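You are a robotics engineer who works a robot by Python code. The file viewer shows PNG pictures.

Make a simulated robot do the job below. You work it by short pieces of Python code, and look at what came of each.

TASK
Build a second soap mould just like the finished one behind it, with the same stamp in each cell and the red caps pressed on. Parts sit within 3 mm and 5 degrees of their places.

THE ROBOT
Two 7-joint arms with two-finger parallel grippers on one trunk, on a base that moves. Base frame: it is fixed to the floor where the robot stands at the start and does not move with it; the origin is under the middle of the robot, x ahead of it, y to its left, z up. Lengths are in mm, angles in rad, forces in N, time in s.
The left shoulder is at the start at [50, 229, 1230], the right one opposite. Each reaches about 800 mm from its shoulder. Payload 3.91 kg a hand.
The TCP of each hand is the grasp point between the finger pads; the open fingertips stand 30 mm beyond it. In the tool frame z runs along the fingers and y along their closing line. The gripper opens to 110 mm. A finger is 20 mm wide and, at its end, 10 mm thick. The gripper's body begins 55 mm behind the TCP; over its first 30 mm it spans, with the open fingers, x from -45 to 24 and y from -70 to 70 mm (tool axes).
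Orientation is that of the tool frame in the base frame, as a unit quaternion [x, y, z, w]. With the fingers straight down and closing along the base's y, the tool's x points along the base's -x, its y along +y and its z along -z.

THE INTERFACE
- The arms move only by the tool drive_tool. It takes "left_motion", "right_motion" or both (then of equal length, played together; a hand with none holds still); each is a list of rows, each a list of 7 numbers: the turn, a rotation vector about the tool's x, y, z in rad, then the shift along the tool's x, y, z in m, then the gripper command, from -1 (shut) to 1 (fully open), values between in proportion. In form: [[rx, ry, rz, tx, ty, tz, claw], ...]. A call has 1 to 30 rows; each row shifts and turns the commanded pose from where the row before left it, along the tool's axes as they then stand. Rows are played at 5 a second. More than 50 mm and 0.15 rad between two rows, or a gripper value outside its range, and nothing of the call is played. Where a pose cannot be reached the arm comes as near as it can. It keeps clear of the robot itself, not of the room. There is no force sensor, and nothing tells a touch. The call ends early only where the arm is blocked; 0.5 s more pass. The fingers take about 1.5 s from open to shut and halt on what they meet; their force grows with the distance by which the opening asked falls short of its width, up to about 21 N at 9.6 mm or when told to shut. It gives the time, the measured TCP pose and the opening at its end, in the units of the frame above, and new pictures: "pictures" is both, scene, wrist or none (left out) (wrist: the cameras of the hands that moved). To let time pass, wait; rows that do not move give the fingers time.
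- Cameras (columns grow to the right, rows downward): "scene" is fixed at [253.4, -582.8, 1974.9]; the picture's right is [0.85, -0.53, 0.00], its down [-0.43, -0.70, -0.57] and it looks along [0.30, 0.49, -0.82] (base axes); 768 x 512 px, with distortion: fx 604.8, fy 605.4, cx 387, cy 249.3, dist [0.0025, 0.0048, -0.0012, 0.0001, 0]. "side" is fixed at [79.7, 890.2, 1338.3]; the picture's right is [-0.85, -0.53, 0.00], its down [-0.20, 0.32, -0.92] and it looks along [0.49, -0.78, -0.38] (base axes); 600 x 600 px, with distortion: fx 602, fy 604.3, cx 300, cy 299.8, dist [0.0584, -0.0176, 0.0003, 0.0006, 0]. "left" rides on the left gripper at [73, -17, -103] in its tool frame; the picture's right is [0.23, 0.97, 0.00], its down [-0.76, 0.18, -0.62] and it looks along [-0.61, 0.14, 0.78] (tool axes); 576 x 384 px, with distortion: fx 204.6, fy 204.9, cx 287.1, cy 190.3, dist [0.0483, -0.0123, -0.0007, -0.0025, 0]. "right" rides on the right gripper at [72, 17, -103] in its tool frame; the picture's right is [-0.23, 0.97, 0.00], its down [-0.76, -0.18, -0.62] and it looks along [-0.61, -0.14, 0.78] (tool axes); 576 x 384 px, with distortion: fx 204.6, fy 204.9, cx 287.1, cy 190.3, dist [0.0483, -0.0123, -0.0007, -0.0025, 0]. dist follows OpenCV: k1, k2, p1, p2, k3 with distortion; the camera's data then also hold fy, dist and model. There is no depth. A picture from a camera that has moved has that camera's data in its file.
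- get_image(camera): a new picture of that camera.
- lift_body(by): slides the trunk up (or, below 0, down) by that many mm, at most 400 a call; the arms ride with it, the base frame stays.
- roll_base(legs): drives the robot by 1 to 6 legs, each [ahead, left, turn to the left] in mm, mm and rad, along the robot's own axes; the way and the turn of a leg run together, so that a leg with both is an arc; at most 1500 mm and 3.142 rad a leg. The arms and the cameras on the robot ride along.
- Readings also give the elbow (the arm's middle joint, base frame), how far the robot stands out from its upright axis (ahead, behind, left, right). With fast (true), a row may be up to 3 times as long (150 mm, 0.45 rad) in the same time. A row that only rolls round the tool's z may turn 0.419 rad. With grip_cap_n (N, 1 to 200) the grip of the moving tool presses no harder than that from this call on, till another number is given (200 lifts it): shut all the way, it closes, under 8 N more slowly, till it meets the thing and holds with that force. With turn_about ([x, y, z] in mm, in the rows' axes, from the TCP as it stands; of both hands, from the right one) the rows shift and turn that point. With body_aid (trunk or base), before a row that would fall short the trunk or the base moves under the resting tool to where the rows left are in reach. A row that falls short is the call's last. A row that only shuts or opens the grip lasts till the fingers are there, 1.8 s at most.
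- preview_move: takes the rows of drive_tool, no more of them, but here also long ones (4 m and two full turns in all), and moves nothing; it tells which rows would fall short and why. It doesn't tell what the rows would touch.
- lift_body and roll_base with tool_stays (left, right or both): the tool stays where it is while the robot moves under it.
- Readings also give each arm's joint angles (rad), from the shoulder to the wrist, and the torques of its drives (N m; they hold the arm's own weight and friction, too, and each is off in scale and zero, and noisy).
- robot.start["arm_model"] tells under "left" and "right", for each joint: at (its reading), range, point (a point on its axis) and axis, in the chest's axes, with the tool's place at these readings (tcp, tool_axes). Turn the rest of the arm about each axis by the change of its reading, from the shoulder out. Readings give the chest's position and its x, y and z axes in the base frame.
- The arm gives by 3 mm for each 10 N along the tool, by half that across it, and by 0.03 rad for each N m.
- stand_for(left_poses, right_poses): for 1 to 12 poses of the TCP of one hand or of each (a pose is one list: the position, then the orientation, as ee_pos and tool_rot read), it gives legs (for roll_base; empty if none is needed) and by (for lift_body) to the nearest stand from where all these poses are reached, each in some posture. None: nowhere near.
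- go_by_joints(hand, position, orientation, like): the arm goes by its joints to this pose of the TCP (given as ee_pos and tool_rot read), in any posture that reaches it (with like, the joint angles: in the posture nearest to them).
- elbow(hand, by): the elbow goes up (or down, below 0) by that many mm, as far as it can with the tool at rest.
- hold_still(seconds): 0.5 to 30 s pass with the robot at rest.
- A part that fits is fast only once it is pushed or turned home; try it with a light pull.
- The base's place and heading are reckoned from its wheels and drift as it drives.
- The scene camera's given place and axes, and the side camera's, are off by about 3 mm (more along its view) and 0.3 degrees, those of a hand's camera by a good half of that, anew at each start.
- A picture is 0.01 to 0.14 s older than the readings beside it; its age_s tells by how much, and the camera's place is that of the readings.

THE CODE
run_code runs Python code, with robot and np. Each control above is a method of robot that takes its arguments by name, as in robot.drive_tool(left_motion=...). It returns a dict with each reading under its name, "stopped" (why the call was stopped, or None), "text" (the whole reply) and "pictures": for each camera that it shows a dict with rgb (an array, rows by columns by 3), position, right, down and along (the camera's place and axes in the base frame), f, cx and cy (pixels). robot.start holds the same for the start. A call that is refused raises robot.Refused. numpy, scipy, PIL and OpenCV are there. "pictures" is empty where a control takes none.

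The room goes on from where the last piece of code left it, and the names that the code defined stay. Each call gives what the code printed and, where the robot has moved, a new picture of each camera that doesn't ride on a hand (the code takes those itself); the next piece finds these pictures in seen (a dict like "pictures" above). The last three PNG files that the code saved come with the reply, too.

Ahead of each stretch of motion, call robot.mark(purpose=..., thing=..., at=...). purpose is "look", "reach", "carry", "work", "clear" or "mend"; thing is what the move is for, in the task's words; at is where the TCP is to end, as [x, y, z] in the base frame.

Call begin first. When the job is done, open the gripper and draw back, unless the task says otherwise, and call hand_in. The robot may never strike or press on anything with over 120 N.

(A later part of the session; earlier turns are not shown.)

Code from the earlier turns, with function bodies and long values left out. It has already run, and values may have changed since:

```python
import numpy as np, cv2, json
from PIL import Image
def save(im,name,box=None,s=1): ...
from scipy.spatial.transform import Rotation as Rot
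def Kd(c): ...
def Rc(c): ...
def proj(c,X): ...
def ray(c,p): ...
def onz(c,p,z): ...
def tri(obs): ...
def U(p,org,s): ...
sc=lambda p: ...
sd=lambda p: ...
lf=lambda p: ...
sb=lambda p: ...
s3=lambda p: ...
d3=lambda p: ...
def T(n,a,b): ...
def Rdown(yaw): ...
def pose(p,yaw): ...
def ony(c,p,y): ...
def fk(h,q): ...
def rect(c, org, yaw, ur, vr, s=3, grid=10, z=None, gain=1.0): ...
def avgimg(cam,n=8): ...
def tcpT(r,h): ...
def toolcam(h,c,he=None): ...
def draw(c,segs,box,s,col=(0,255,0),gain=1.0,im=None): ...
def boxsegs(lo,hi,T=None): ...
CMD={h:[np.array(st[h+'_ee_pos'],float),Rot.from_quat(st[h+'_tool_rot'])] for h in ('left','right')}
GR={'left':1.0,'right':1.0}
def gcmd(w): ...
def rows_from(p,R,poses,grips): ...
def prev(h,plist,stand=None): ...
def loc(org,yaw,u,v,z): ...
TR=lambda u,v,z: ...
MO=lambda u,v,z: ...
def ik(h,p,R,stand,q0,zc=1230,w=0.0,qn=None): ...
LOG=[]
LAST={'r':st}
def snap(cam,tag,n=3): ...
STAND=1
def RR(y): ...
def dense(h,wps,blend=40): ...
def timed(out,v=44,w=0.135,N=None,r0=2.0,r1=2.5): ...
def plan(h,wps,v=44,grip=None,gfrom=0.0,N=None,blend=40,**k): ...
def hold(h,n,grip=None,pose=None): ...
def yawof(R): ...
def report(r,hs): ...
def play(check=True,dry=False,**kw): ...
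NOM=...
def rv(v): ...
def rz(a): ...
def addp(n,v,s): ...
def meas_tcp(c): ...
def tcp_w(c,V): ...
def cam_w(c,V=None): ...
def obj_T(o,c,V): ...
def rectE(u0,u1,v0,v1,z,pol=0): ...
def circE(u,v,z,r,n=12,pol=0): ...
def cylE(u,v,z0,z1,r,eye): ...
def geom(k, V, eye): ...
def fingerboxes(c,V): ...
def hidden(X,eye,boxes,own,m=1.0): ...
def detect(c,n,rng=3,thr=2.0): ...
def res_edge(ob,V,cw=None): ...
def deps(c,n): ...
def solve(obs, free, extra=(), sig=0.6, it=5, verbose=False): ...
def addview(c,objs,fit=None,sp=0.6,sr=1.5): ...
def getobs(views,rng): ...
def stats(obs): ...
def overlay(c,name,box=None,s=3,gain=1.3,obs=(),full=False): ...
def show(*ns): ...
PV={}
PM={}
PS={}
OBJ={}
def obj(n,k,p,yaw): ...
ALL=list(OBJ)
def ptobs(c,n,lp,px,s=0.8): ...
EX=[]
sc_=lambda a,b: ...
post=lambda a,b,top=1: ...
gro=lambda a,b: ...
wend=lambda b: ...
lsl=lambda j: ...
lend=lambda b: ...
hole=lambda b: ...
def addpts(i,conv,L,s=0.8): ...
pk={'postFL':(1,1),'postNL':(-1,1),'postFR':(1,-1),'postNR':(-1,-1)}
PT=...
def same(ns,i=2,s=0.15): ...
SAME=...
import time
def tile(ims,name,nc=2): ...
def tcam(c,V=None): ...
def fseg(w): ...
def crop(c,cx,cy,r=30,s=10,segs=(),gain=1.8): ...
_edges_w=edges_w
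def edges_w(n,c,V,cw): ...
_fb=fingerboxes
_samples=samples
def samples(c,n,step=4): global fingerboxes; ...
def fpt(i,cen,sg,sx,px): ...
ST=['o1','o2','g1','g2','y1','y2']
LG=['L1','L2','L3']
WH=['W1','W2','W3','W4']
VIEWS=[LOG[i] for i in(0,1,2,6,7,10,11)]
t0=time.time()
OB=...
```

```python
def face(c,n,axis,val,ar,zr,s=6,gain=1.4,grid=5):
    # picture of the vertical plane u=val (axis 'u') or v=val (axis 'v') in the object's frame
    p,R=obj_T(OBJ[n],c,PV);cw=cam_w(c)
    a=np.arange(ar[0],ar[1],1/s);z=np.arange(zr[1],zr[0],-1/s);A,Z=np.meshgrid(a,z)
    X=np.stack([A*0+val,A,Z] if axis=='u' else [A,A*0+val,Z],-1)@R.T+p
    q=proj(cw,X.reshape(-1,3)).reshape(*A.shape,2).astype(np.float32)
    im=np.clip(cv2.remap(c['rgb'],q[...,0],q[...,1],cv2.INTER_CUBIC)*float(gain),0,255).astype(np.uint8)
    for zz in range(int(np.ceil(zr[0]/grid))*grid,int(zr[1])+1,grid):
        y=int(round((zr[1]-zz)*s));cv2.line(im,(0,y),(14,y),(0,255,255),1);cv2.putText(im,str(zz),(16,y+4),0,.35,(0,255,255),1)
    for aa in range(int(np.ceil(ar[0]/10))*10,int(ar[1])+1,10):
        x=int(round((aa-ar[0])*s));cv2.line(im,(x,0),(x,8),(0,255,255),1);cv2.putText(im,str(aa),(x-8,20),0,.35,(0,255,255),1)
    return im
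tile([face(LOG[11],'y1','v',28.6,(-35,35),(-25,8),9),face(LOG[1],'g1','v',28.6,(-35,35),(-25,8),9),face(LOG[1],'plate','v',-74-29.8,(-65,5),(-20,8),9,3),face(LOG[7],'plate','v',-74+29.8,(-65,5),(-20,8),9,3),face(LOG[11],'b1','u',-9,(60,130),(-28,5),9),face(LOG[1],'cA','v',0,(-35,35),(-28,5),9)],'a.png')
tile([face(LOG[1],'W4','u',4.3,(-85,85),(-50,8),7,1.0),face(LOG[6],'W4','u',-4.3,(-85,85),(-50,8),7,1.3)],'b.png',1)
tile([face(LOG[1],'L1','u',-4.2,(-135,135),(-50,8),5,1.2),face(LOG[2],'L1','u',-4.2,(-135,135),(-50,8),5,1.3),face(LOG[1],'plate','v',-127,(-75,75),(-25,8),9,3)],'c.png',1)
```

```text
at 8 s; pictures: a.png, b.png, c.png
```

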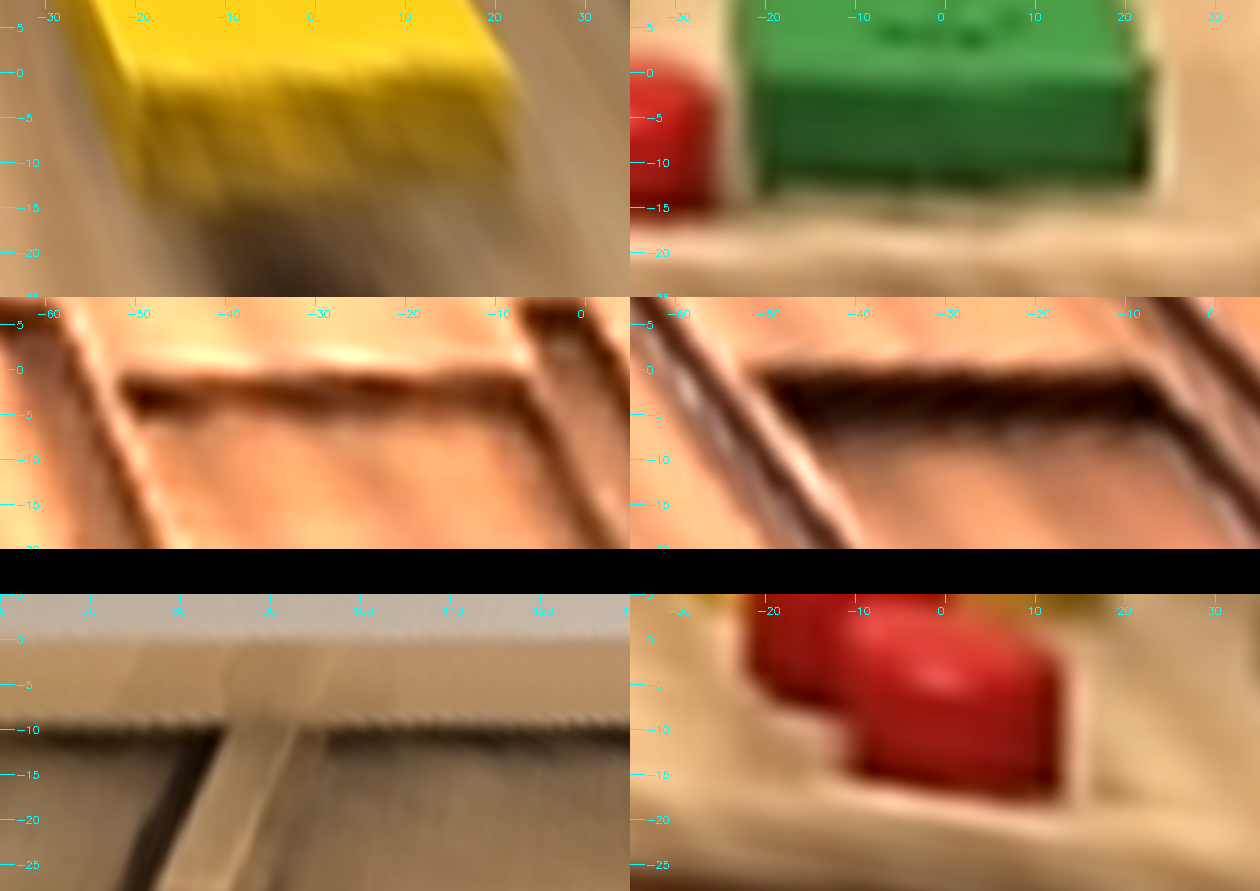

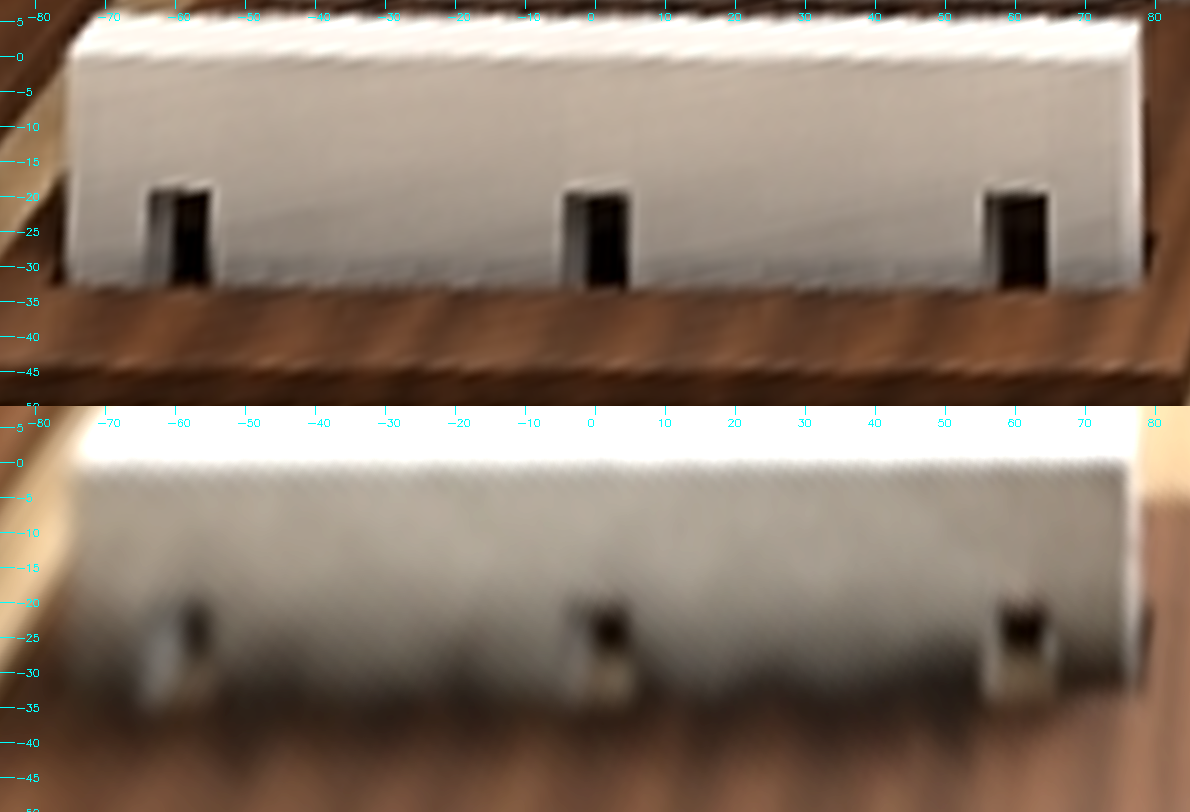

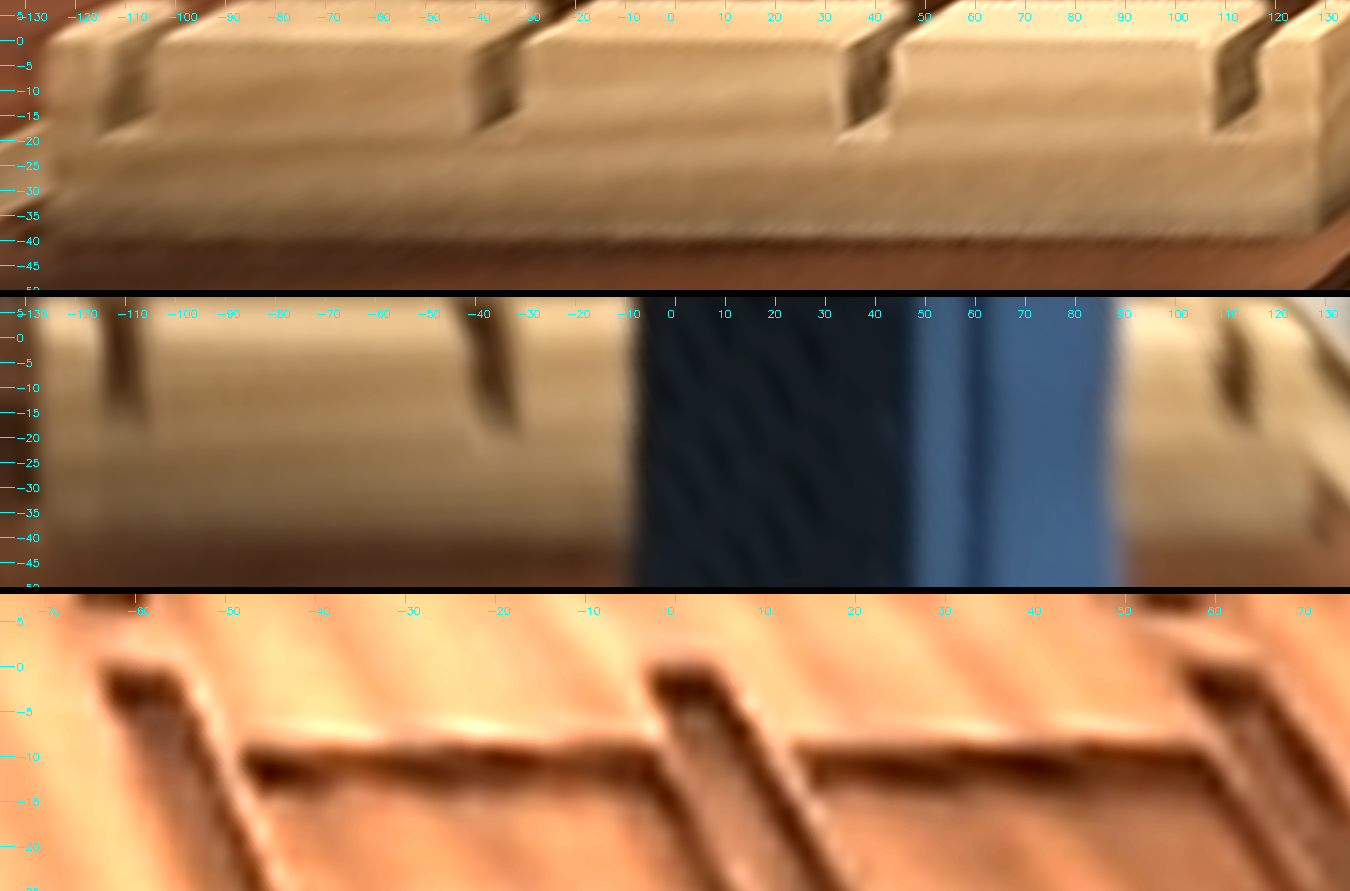

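```python
OFF={}
def est(c):
    p,R=tcp_w(c,PV);return p,Rot.from_matrix(R)
def setoff(c):
    h=c['cam'];p,R=est(c);OFF[h]=(c['cmd'][0]-p,R.inv()*c['cmd'][1]);print(h,'cmd-true',OFF[h][0],np.degrees((c['cmd'][1]*R.inv()).as_rotvec()))
def W(h,p,y,*b): return (np.array(p,float)+OFF[h][0],RR(y)*OFF[h][1],*b)
def look(h,tag,objs,fit=None):
    c=snap(h,tag);c['cmd']=(CMD[h][0].copy(),CMD[h][1]);return addview(c,objs,fit)
def cat(*pl): return [x for p in pl for x in p[0]],[x for p in pl for x in p[1]]
def then_grip(pl,w,n=2): return pl[0]+[pl[0][-1]]*n,pl[1]+[gcmd(w)]*n
for i,h in((10,'left'),(11,'right')): LOG[i]['cmd']=(CMD[h][0].copy(),CMD[h][1]);setoff(LOG[i])
g=PV['o1'];tp=np.array([g[0],g[1],g[2]-6.5+30]);y=g[3]-90
robot.mark(purpose='reach',thing='orange stamp',at=tp.tolist())
pl=plan('right',[W('right',tp+[0,0,22],y),W('right',tp,y)],v=22,grip=55,blend=15)
r=play(right=then_grip(pl,32,2))
OBJ['o1h']=dict(k='stamp',p='o1h',held=True);addp('o1h',[0,0,23.5,0,0,0],[3,1,2,20,20,30])
STATE=[n for n in ALL if n!='o1']
c=look('right','grip o1',STATE+['o1h'],['o1h','g1','y1','b1','b2','fing'])
overlay(c,'a.png',(80,0,576,260),3)
```

```text
left cmd-true [-1.03  1.39  0.75] [ 0.17 -0.3  -0.  ]
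right cmd-true [-0.07  0.48 -0.07] [ 0.04  0.09 -0.04]
right t 10.2 pos [ 664.2 -302.2  961.9] err [0.58 0.9  1.41] roterr(deg) [-0.1  -0.18 -0.34] yaw -71.04 w 43.0 
   q [1.19, 0.688, -1.133, 1.15, -1.916, 1.618, -1.438] el [384.6, -420.3, 1143.5] chest [70.6, -30.7, 1228.7] 
   tq [13.73, 1.69, 5.12, 1.26, -0.07, -0.02, 0.0]
at 10 s; pictures: scene, side, a.png
```

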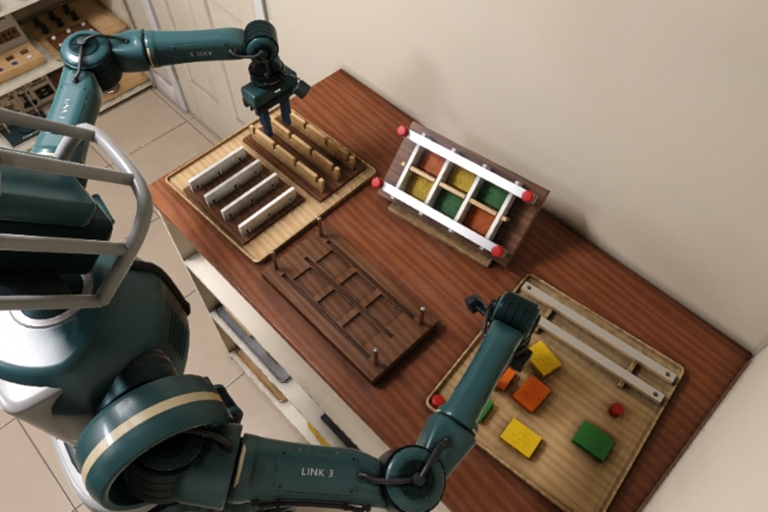

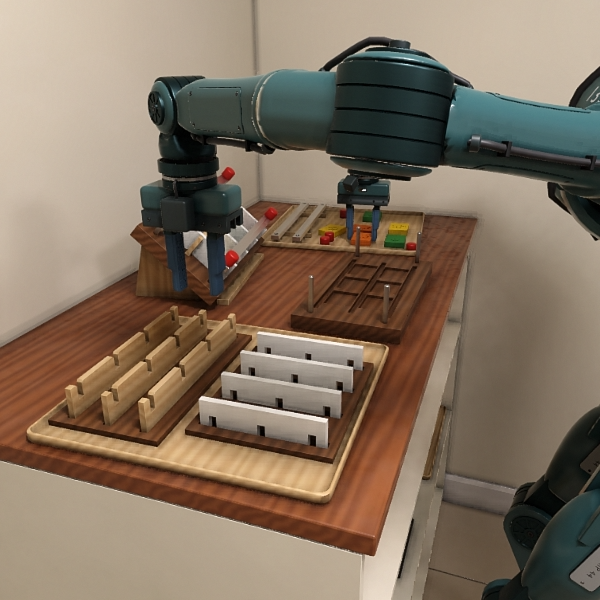

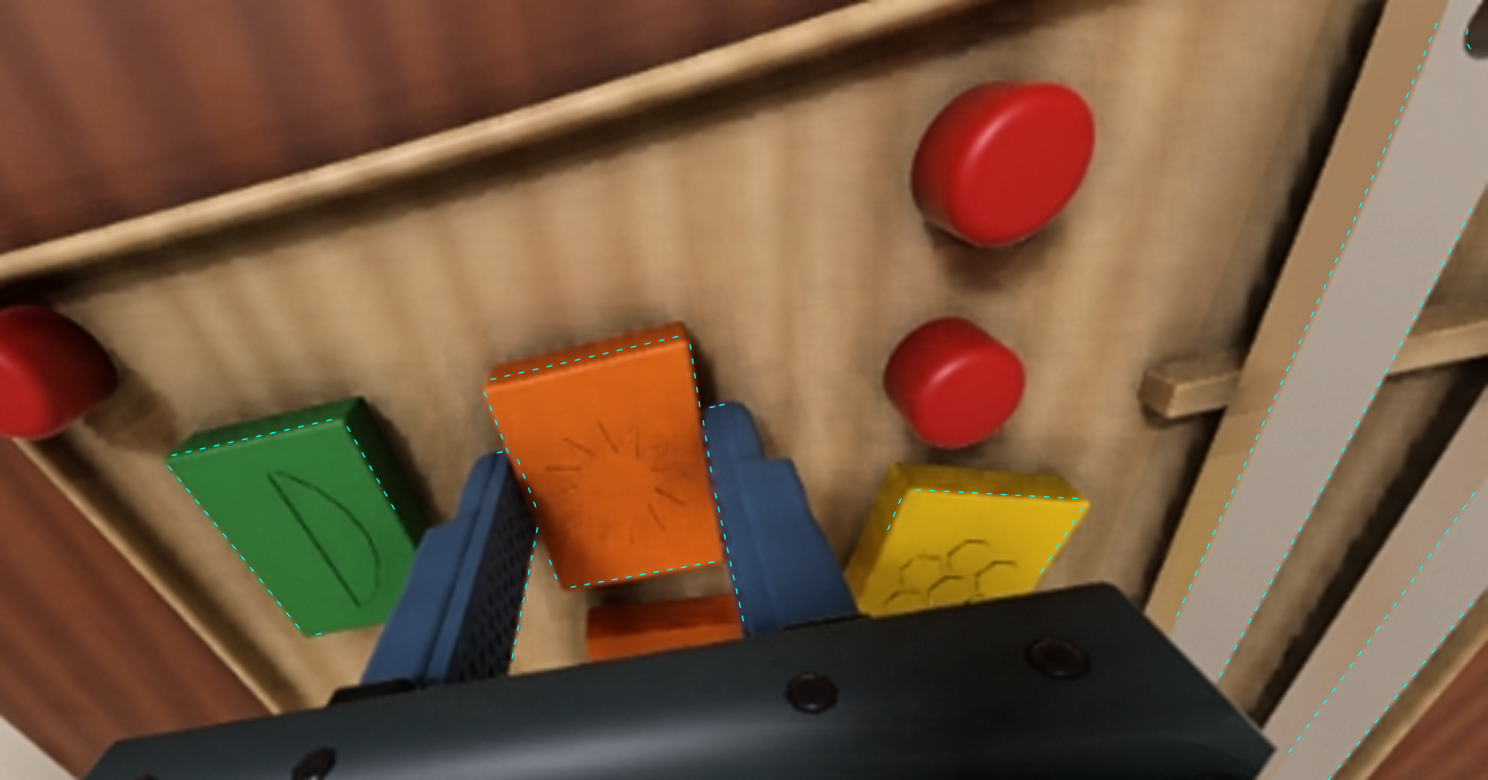

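```python
def fitview(c,free,rngs=(4,2),extra=(),sig=0.8):
    for rg in rngs:
        ob=getobs([c],rg);solve(ob,['v%d'%c['id']]+list(free),extra,it=3,sig=sig)
    stats(ob);show('v%d'%c['id'],*free);return ob
def PL(u,v,z): 
    p,R=obj_T(OBJ['plate'],None,PV);return p+R@np.array([u,v,z],float)
def inplate(n,c):
    p,R=obj_T(OBJ[n],c,PV);p0,R0_=obj_T(OBJ['plate'],c,PV);return R0_.T@(p-p0),R0_.T@R
def tcp_for(n,pw,Rw):
    # TCP pose that puts held object n at world pose (pw,Rw)
    o=OBJ[n];v=PV[o['p']];Rh=rv(v[3:]/1000)@np.diag([-1.,1,-1])@rz(np.radians(o.get('a0',90)))
    R=Rw@Rh.T;return pw-R@v[:3],Rot.from_matrix(R)
def ontray(n,c,z,s=0.15):
    def f(V):
        p,R=obj_T(OBJ[n],c,V);return np.array([(p[2]-(V[z][2] if isinstance(z,str) else z))/s,R[2,0]/0.003,R[2,1]/0.003])
    return f,deps(c,n)|({z} if isinstance(z,str) else set())
EX.append(ontray('o1h',c,'o1'))
fitview(c,['o1h'],extra=EX[-1:]);VIEWS.append(c);setoff(c)
p0=est(c)[0]
py=PV['plate'][3]
tp=PL(-30,-74,6+13.5+23.5)
robot.mark(purpose='carry',thing='orange stamp',at=(tp-[0,0,11]).tolist())
pl=plan('right',[W('right',[p0[0],p0[1],1062],-71,70),W('right',[tp[0],tp[1],1066],py-90,45),W('right',tp,py-90)])
print(len(pl[0]))
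r=play(right=pl)
c=look('right','hover pocket o1',STATE+['o1h'],['o1h','plate','fing'])
overlay(c,'a.png',(40,0,576,260),2.8,gain=1.6)
```

```text
(12, 'right') o1h:43/0.07 g1:43/0.10 y1:27/0.36 b1:103/0.11 b2:50/0.16 fing:38/0.81
v12 [-0.23  0.24 -0.37 -0.05 -0.49  0.89] +- [0.13 0.12 0.09 1.1  0.76 0.85]
o1h [-1.65 -0.2  24.49  1.09  1.26 -8.29] +- [0.13 0.18 0.16 3.06 2.89 6.38]
right cmd-true [ 0.26 -1.16 -1.09] [0.11 0.17 0.27]
12
right t 13.1 pos [494.6 -98.6 988.2] err [-0.39  2.05  1.84] roterr(deg) [-0.08  0.09  0.23] yaw -76.93 w 43.0 
   q [1.299, 0.574, -1.403, 1.876, -1.778, 1.655, -0.45] el [411.6, -388.9, 1154.7] chest [70.4, -30.6, 1223.7] 
   tq [12.12, 0.59, 6.29, 0.85, 0.01, 0.06, -0.03]
at 13 s; pictures: scene, side, a.png
```

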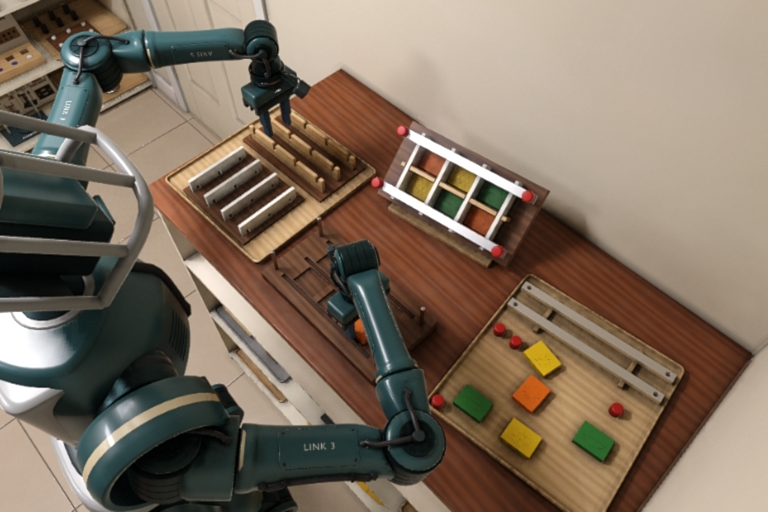

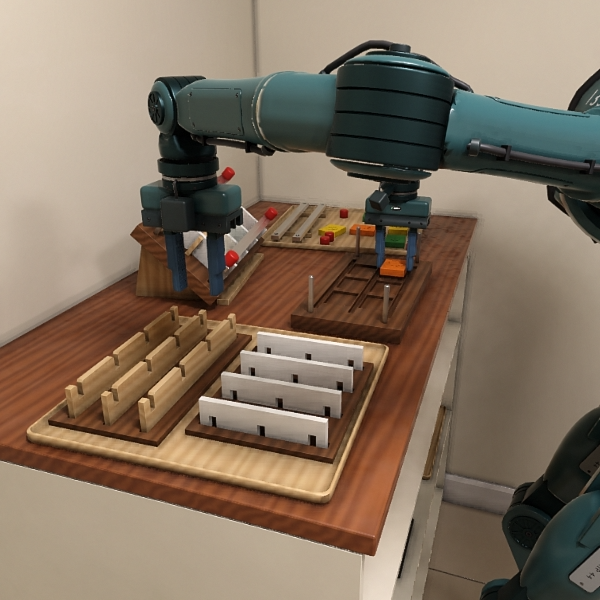

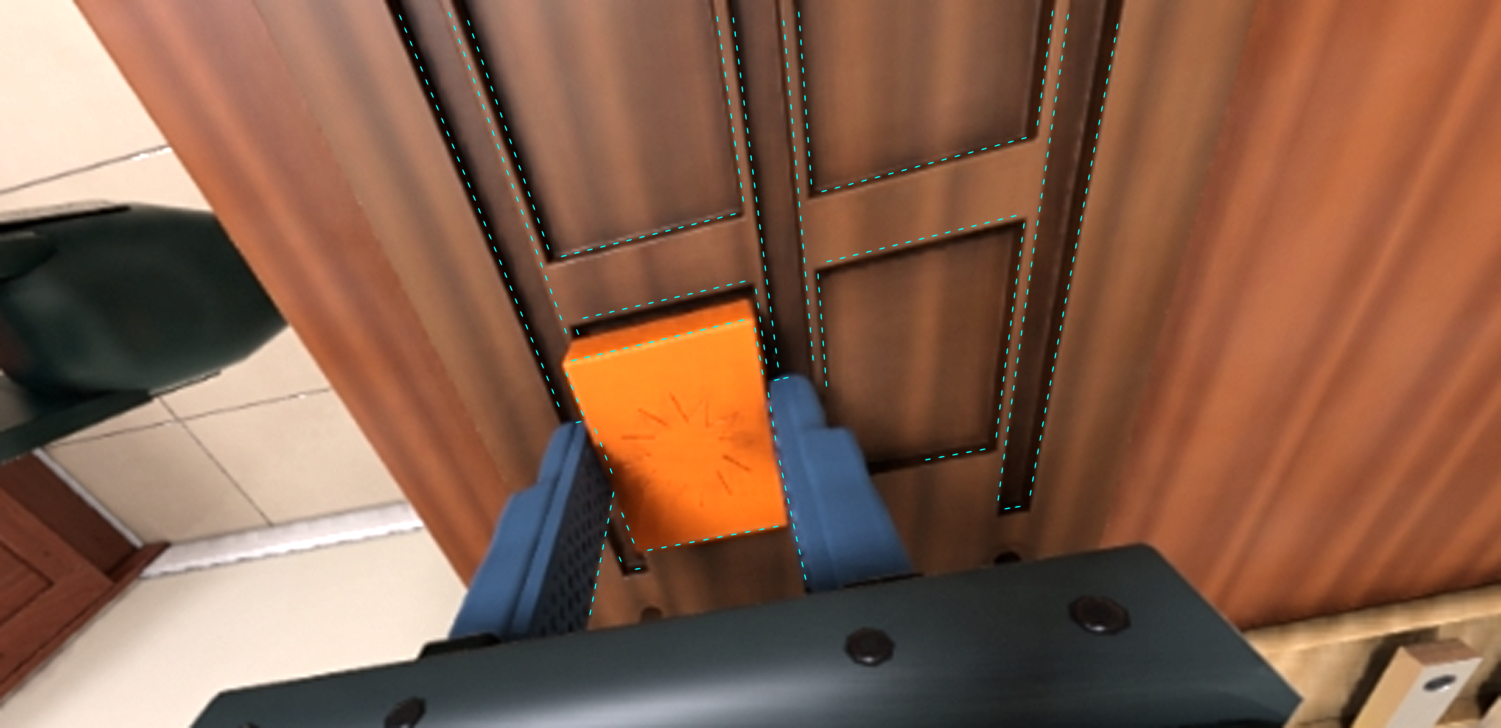

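```python
LOG[12]['fit'].remove('fing');c['fit'].remove('fing')
fitview(c,['o1h'],extra=EX[-1:]);VIEWS.append(c)
def fullBA(n=2):
    t0=time.time()
    for k in range(n):
        OB=getobs(VIEWS,2);solve(OB,list(PV),EX+SAME,it=2,sig=1.0)
    print('BA s',time.time()-t0);return OB
OB=fullBA();stats([o for o in OB if o['c']['id']>=11]);show('he_left','he_right','plate','d_plate','d_stamp','o1h','v11','v12','v13','o1')
def rel(n,c):
    p,R=inplate(n,c);print(n,'in plate',p,'rot deg',np.degrees(Rot.from_matrix(R).as_rotvec()));return p,R
rel('o1h',c);setoff(c)
overlay(c,'a.png',(170,0,450,220),5,gain=1.6)
```

```text
(13, 'right') o1h:43/0.15 plate:409/0.30
v13 [ 0.5   0.74 -1.8  -0.22  0.27 -1.45] +- [0.09 0.09 0.12 1.31 1.24 0.83]
o1h [-1.64 -0.29 24.46  1.11  0.63 -6.34] +- [0.12 0.19 0.14 2.94 2.79 6.85]
BA s 6.853464365005493
(11, 'right') o1:55/0.12 o2:24/0.21 g1:36/0.08 y1:24/0.21 y2:7/0.06 b1:104/0.06 b2:103/0.05 fing:41/0.32
(12, 'right') o1h:43/0.08 g1:43/0.12 y1:27/0.14 b1:103/0.09 b2:50/0.16
(13, 'right') o1h:43/0.11 plate:413/0.11
he_left [-0.96 -1.78 -3.24  1.2   0.56 -3.42] +- [0.33 0.25 0.54 1.87 1.46 1.09]
he_right [-2.8   1.06  2.08  2.4  -0.1   2.72] +- [0.29 0.23 0.54 1.59 1.33 1.09]
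plate [507.79 -21.02 945.28  12.59] +- [0.32 0.34 0.68 0.06]
d_plate [ 59.91 254.04   9.37  73.81  59.74  45.83 146.47  61.28   3.8 ] +- [0.09 0.62 0.07 0.15 0.16 0.12 0.27 0.39 0.17]
d_stamp [43.39 57.47 14.  ] +- [0.16 0.2  1.  ]
o1h [-1.49 -0.18 24.18  0.78  1.14 -7.06] +- [0.3  0.19 0.63 3.16 3.05 6.  ]
v11 [-0.24  0.1  -0.09 -0.17  0.88  0.52] +- [0.38 0.37 0.39 1.31 1.22 1.13]
v12 [-0.23  0.07 -0.09 -0.08 -0.09  0.67] +- [0.39 0.38 0.38 1.29 1.15 1.19]
v13 [ 0.34  0.39 -0.95  0.35  0.22 -0.83] +- [0.32 0.36 0.39 1.39 1.32 1.18]
o1 [ 663.67 -303.6   937.65   19.33] +- [0.41 0.44 0.7  0.35]
o1h in plate [-30.12 -74.51  17.92] rot deg [0.24 0.27 0.83]
right cmd-true [ 0.4  -1.78 -1.02] [ 0.01 -0.1  -0.18]
at 13 s; pictures: a.png
```

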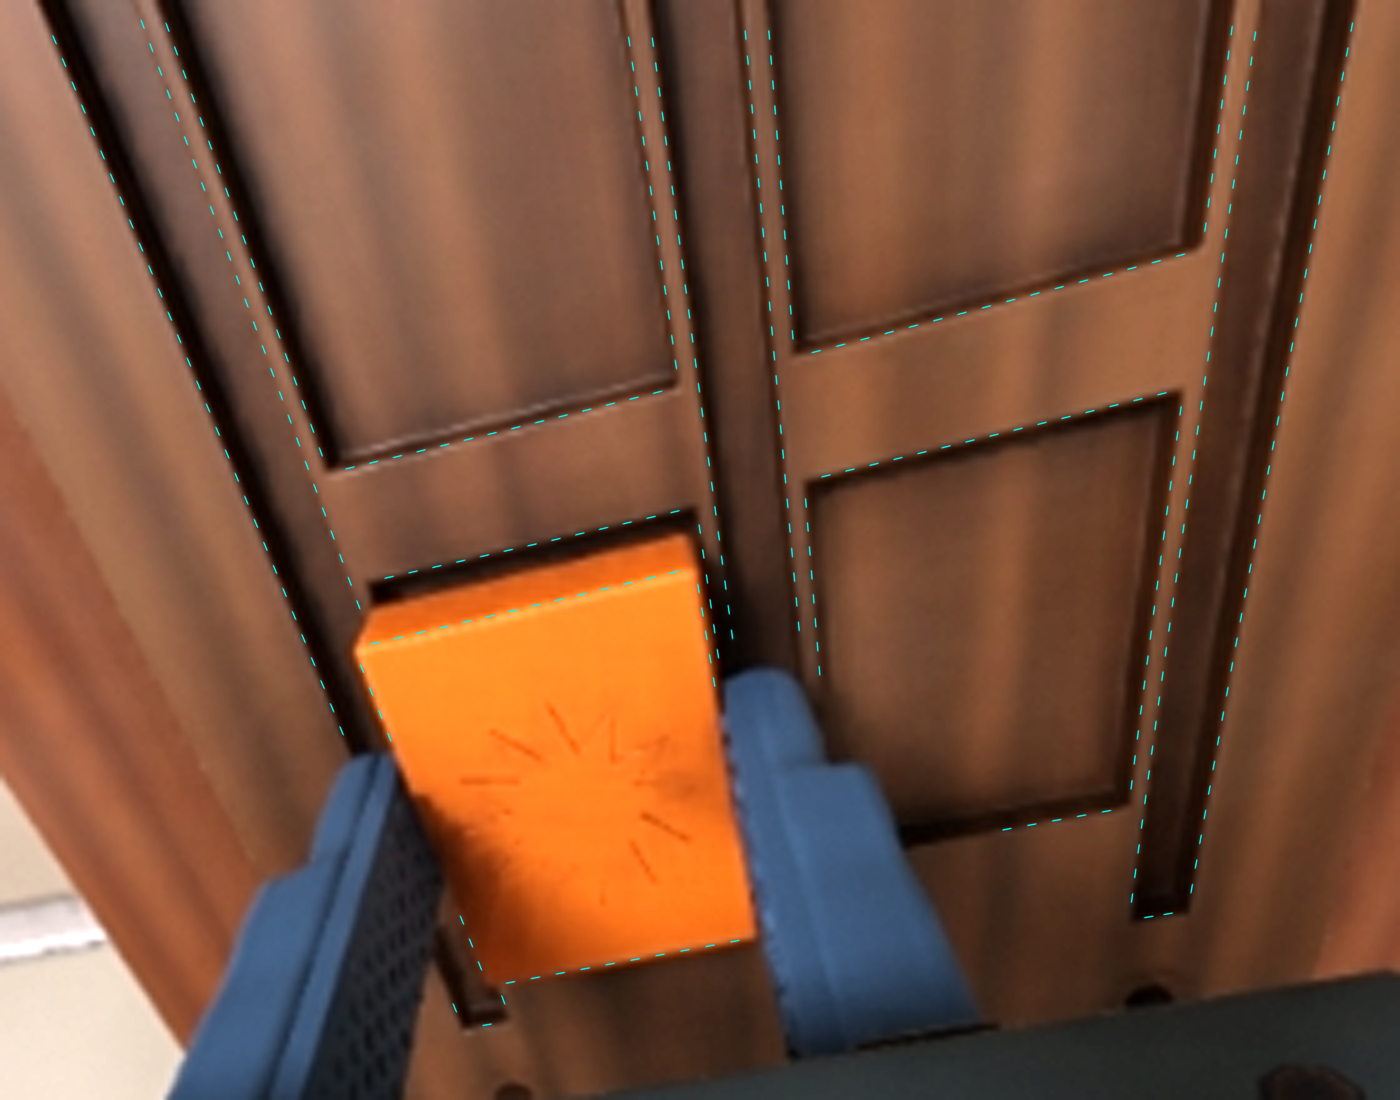

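```python
tile([face(c,'plate','v',-73.81-29.87,(0,70),(-14,6),9,2.2,2),face(c,'plate','u',29.96+22.9,(-40,30),(-14,6),9,2.2,2),face(c,'plate','u',59.91+4.68,(-130,-60),(-14,6),9,2.5,2),face(c,'plate','u',-59.91-4.68,(-40,30),(-14,6),9,2.5,2),face(LOG[12],'g1','u',21.7,(-35,35),(-20,6),9,2,2),face(LOG[12],'y1','v',28.7,(-35,35),(-20,6),9,1.3,2)],'a.png')
```

```text
at 13 s; pictures: a.png
```

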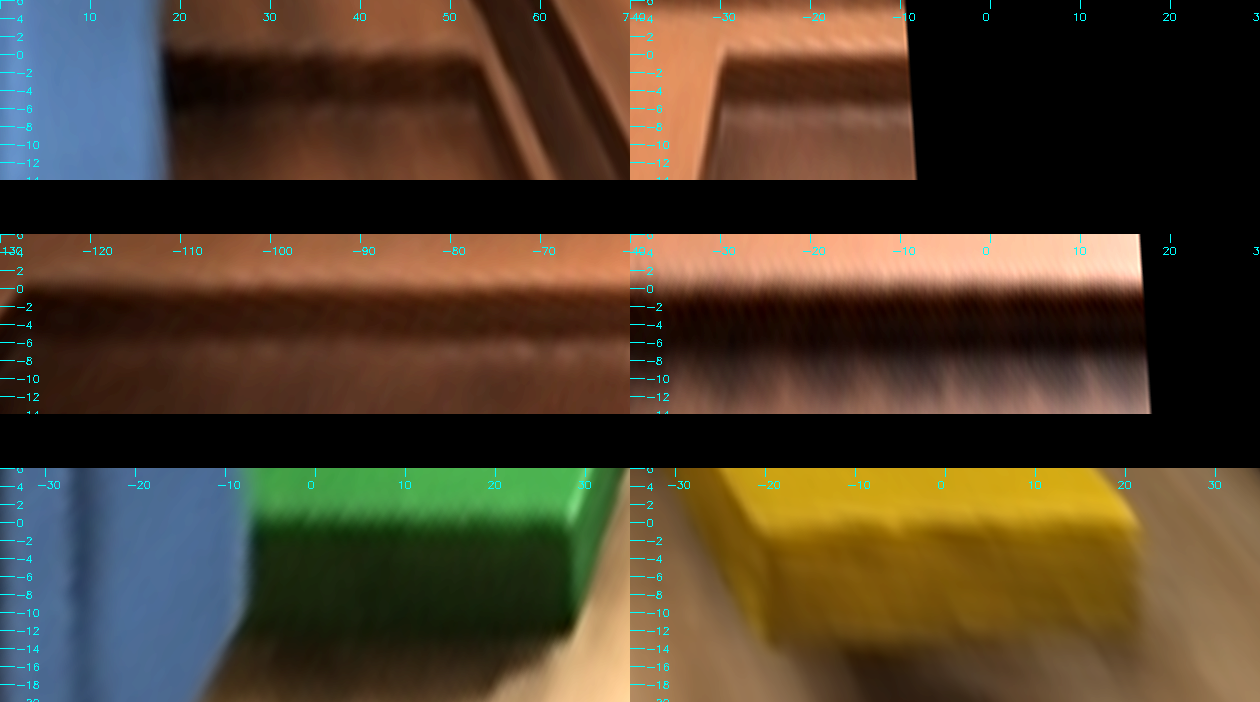

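```python
PV['d_stamp'][2]=PM['d_stamp'][2]=13
def Rpl(): return obj_T(OBJ['plate'],None,PV)[1]
def cell(i,j): return i*PV['d_plate'][0]/2,j*PV['d_plate'][3]
def seat_stamp(n,i,j,thing):
    u,v=cell(i,j);p1,R1=tcp_for(n,PL(u,v,14.5),Rpl());p2,_=tcp_for(n,PL(u,v,7.6),Rpl())
    robot.mark(purpose='carry',thing=thing,at=p2.tolist())
    a=W('right',p1,R1);b=W('right',p2,R1);g=GR['right']
    pl=([a,((a[0]+b[0])/2,b[1]),b,b],[g]*4)
    return play(right=then_grip(pl,49,1))
r=seat_stamp('o1h',-1,-1,'orange stamp')
def placed(n,k,u,v,z,a0=0,s=(1.5,1.5,1.5,15,15,20)):
    OBJ[n]=dict(k=k,p=n,on='plate',a0=a0);addp(n,[u,v,z,0,0,0],s);STATE.append(n)
placed('o1p','stamp',*cell(-1,-1),7)
c=look('right','released o1',STATE,['o1p','plate'])
fitview(c,['o1p']);setoff(c)
overlay(c,'a.png',(170,0,450,220),5,gain=1.6)
```

```text
right t 14.3 pos [493.1 -99.3 977.2] err [-1.78  0.56  1.16] roterr(deg) [-0.03  0.07  0.  ] yaw -77.98 w 48.7 
   q [1.281, 0.576, -1.415, 1.878, -1.806, 1.639, -0.433] el [411.0, -386.7, 1154.6] chest [70.4, -30.6, 1223.7] 
   tq [11.56, 0.11, 5.93, 0.98, -0.04, 0.03, 0.03]
(14, 'right') o1p:66/0.07 plate:429/0.11
v14 [ 0.9  -0.07 -0.36  0.51 -0.03  0.43] +- [0.07 0.07 0.11 1.25 1.13 0.75]
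o1p [-30.59 -74.35   8.07   0.62   1.62  -1.88] +- [ 0.13  0.25  0.48  8.16 11.95  5.2 ]
right cmd-true [ 0.97 -0.61 -1.23] [-0.04 -0.05 -0.08]
at 14 s; pictures: scene, side, a.png
```

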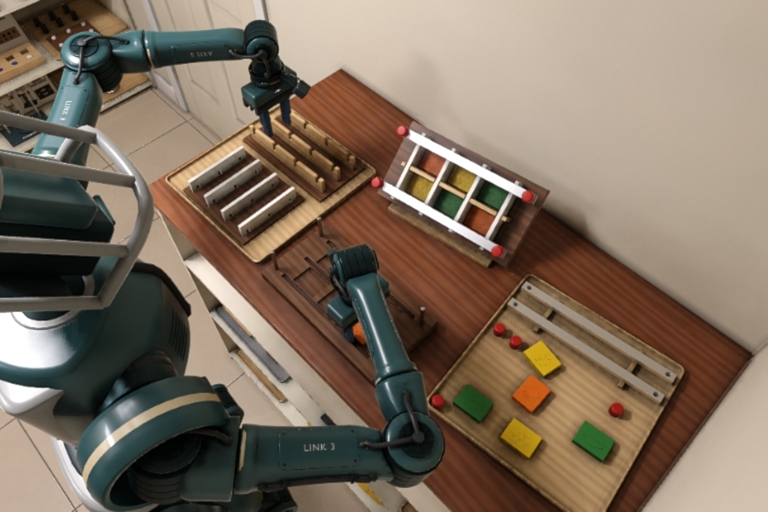

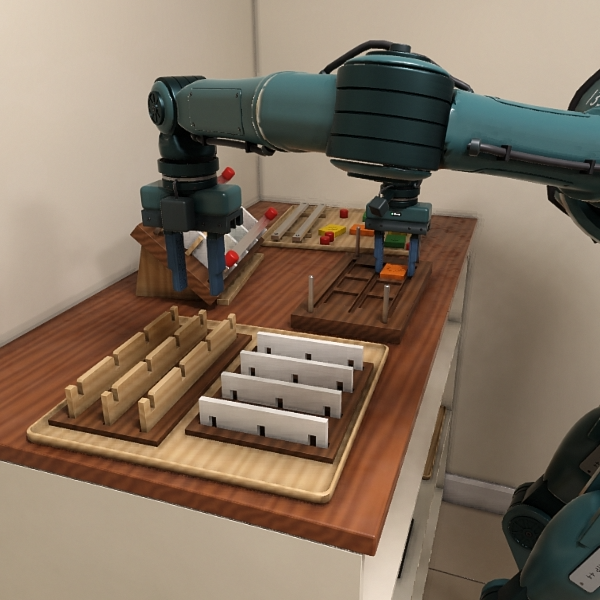

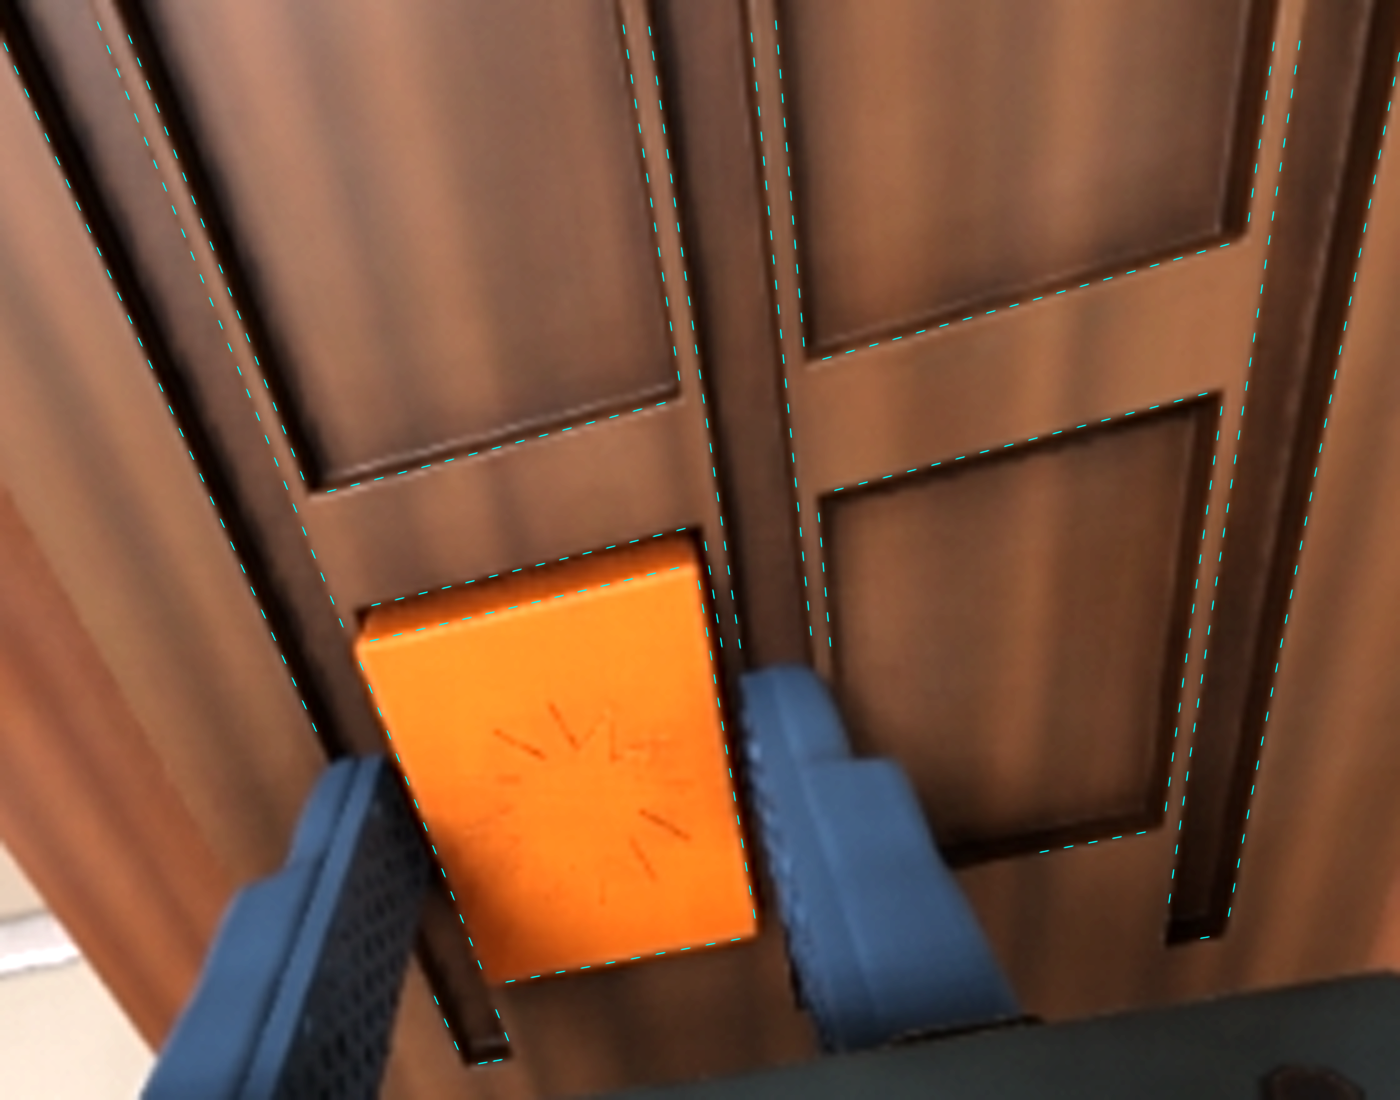

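```python
PV['d_stamp'][2]=PM['d_stamp'][2]=14;VIEWS.append(c)
rb=np.array(LAST['r']['robot x, y, heading']);goal=np.array([83.5,-115,np.radians(13.8)])
def back(p,yaw,rb,goal):
    d=rb[2]-goal[2];q=rz(d)@(np.array(p,float)-[goal[0],goal[1],0])+[rb[0],rb[1],0];return q,yaw+np.degrees(d)
def leg_to(rb,goal):
    th=goal[2]-rb[2];d=rz(-(rb[2]+th/2))@np.array([goal[0]-rb[0],goal[1]-rb[1],0]);k=1 if abs(th)<1e-4 else (th/2)/np.sin(th/2)
    return [float(d[0]*k),float(d[1]*k),float(th)]
g=PV['g2'];hp=np.array([g[0],g[1],1005]);q,yq=back(hp,g[3]-90,rb,goal);print(q,yq,leg_to(rb,goal))
p0=est(c)[0]
robot.mark(purpose='reach',thing='green stamp',at=hp.tolist())
pl=plan('right',[W('right',[p0[0],p0[1],1062],-78,35),W('right',[560,-260,1062],-79,60),W('right',q,yq)],grip=56,gfrom=.3)
r=play(right=pl)
def roll(goal):
    global STAND
    rb=np.array(LAST['r']['robot x, y, heading']);r=robot.roll_base(legs=[leg_to(rb,goal)]);LAST['r']=r;print(r['text'])
    r2=np.array(r['robot x, y, heading']);d=r2[2]-rb[2]
    for h in CMD:
        if r['stopped']: CMD[h]=[np.array(r[h+'_ee_pos'],float),Rot.from_quat(r[h+'_tool_rot'])]
        else: CMD[h]=[rz(d)@(CMD[h][0]-[rb[0],rb[1],0])+[r2[0],r2[1],0],Rot.from_euler('z',d)*CMD[h][1]]
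    old=STAND;STAND+=1;addp('stand%d'%STAND,PV['stand%d'%old],[5,5,10]);report(r,['left','right']);return r
if r:
    r=roll(goal)
    c=look('right','hover g2',STATE,['g2','y2','o2','b1','b2','fing'])
    overlay(c,'a.png',(40,0,576,260),2.8,gain=1.3)
```

```text
[ 648.35 -509.08 1005.  ] -81.27687338403541 [-3.615589036691467, -85.08718094054483, 0.16585543677521747]
right t 17.6 pos [ 649.4 -512.1 1006.4] err [ 0.08 -2.41  2.63] roterr(deg) [-0.27 -0.14  0.11] yaw -81.24 w 55.9 
   q [1.368, 0.941, -1.267, 0.846, -1.758, 1.593, -1.765] el [349.8, -479.7, 1193.7] chest [70.4, -30.6, 1223.7] 
   tq [12.45, 1.67, 4.13, 0.43, -0.11, -0.07, -0.04]
time_s: 19.3
left_ee_pos: [499.6, 355.2, 1085.4]
left_tool_rot: [0.836, -0.549, -0.001, 0.003]
left_width: 39.7
left_joint angles: [1.906, 0.934, -1.923, 1.414, -1.36, 1.529, -0.963]
left_joint torques: [10.25, -0.6, 7.81, -1.54, 0.0, -0.16, -0.15]
left_elbow: [201.0, 396.0, 1284.0]
right_ee_pos: [731.2, -492.7, 1005.7]
right_tool_rot: [0.586, 0.81, -0.001, 0.003]
right_width: 55.9
right_joint angles: [1.37, 0.941, -1.267, 0.848, -1.759, 1.593, -1.761]
right_joint torques: [11.73, 2.61, 4.26, 0.43, 0.0, -0.05, -0.03]
right_elbow: [429.5, -510.1, 1194.3]
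trunk travel left (down, up): [-445.0, 58.0]
robot x, y, heading: [83.0, -116.0, 0.241]
stands out: [600.0, 295.0, 533.0, 568.0]
chest position: [80.4, -114.4, 1225.5]
chest axes: [[0.9713, 0.2377, -0.0001], [-0.2377, 0.9713, 0.0002], [0.0002, -0.0002, 1.0]]
left t 19.3 pos [ 499.6  355.2 1085.4] err [2.34 0.78 0.4 ] roterr(deg) [-0.22  0.28 -0.1 ] yaw 113.41 w 39.7 
   q [1.906, 0.934, -1.923, 1.414, -1.36, 1.529, -0.963] el [201.0, 396.0, 1284.0] chest [80.4, -114.4, 1225.5] 
   tq [10.25, -0.6, 7.81, -1.54, 0.0, -0.16, -0.15]
right t 19.3 pos [ 731.2 -492.7 1005.7] err [1.31 0.78 1.93] roterr(deg) [-0.26 -0.16  0.07] yaw -71.77 w 55.9 
   q [1.37, 0.941, -1.267, 0.848, -1.759, 1.593, -1.761] el [429.5, -510.1, 1194.3] chest [80.4, -114.4, 1225.5] 
   tq [11.73, 2.61, 4.26, 0.43, 0.0, -0.05, -0.03]
at 19 s; pictures: scene, side, a.png
```

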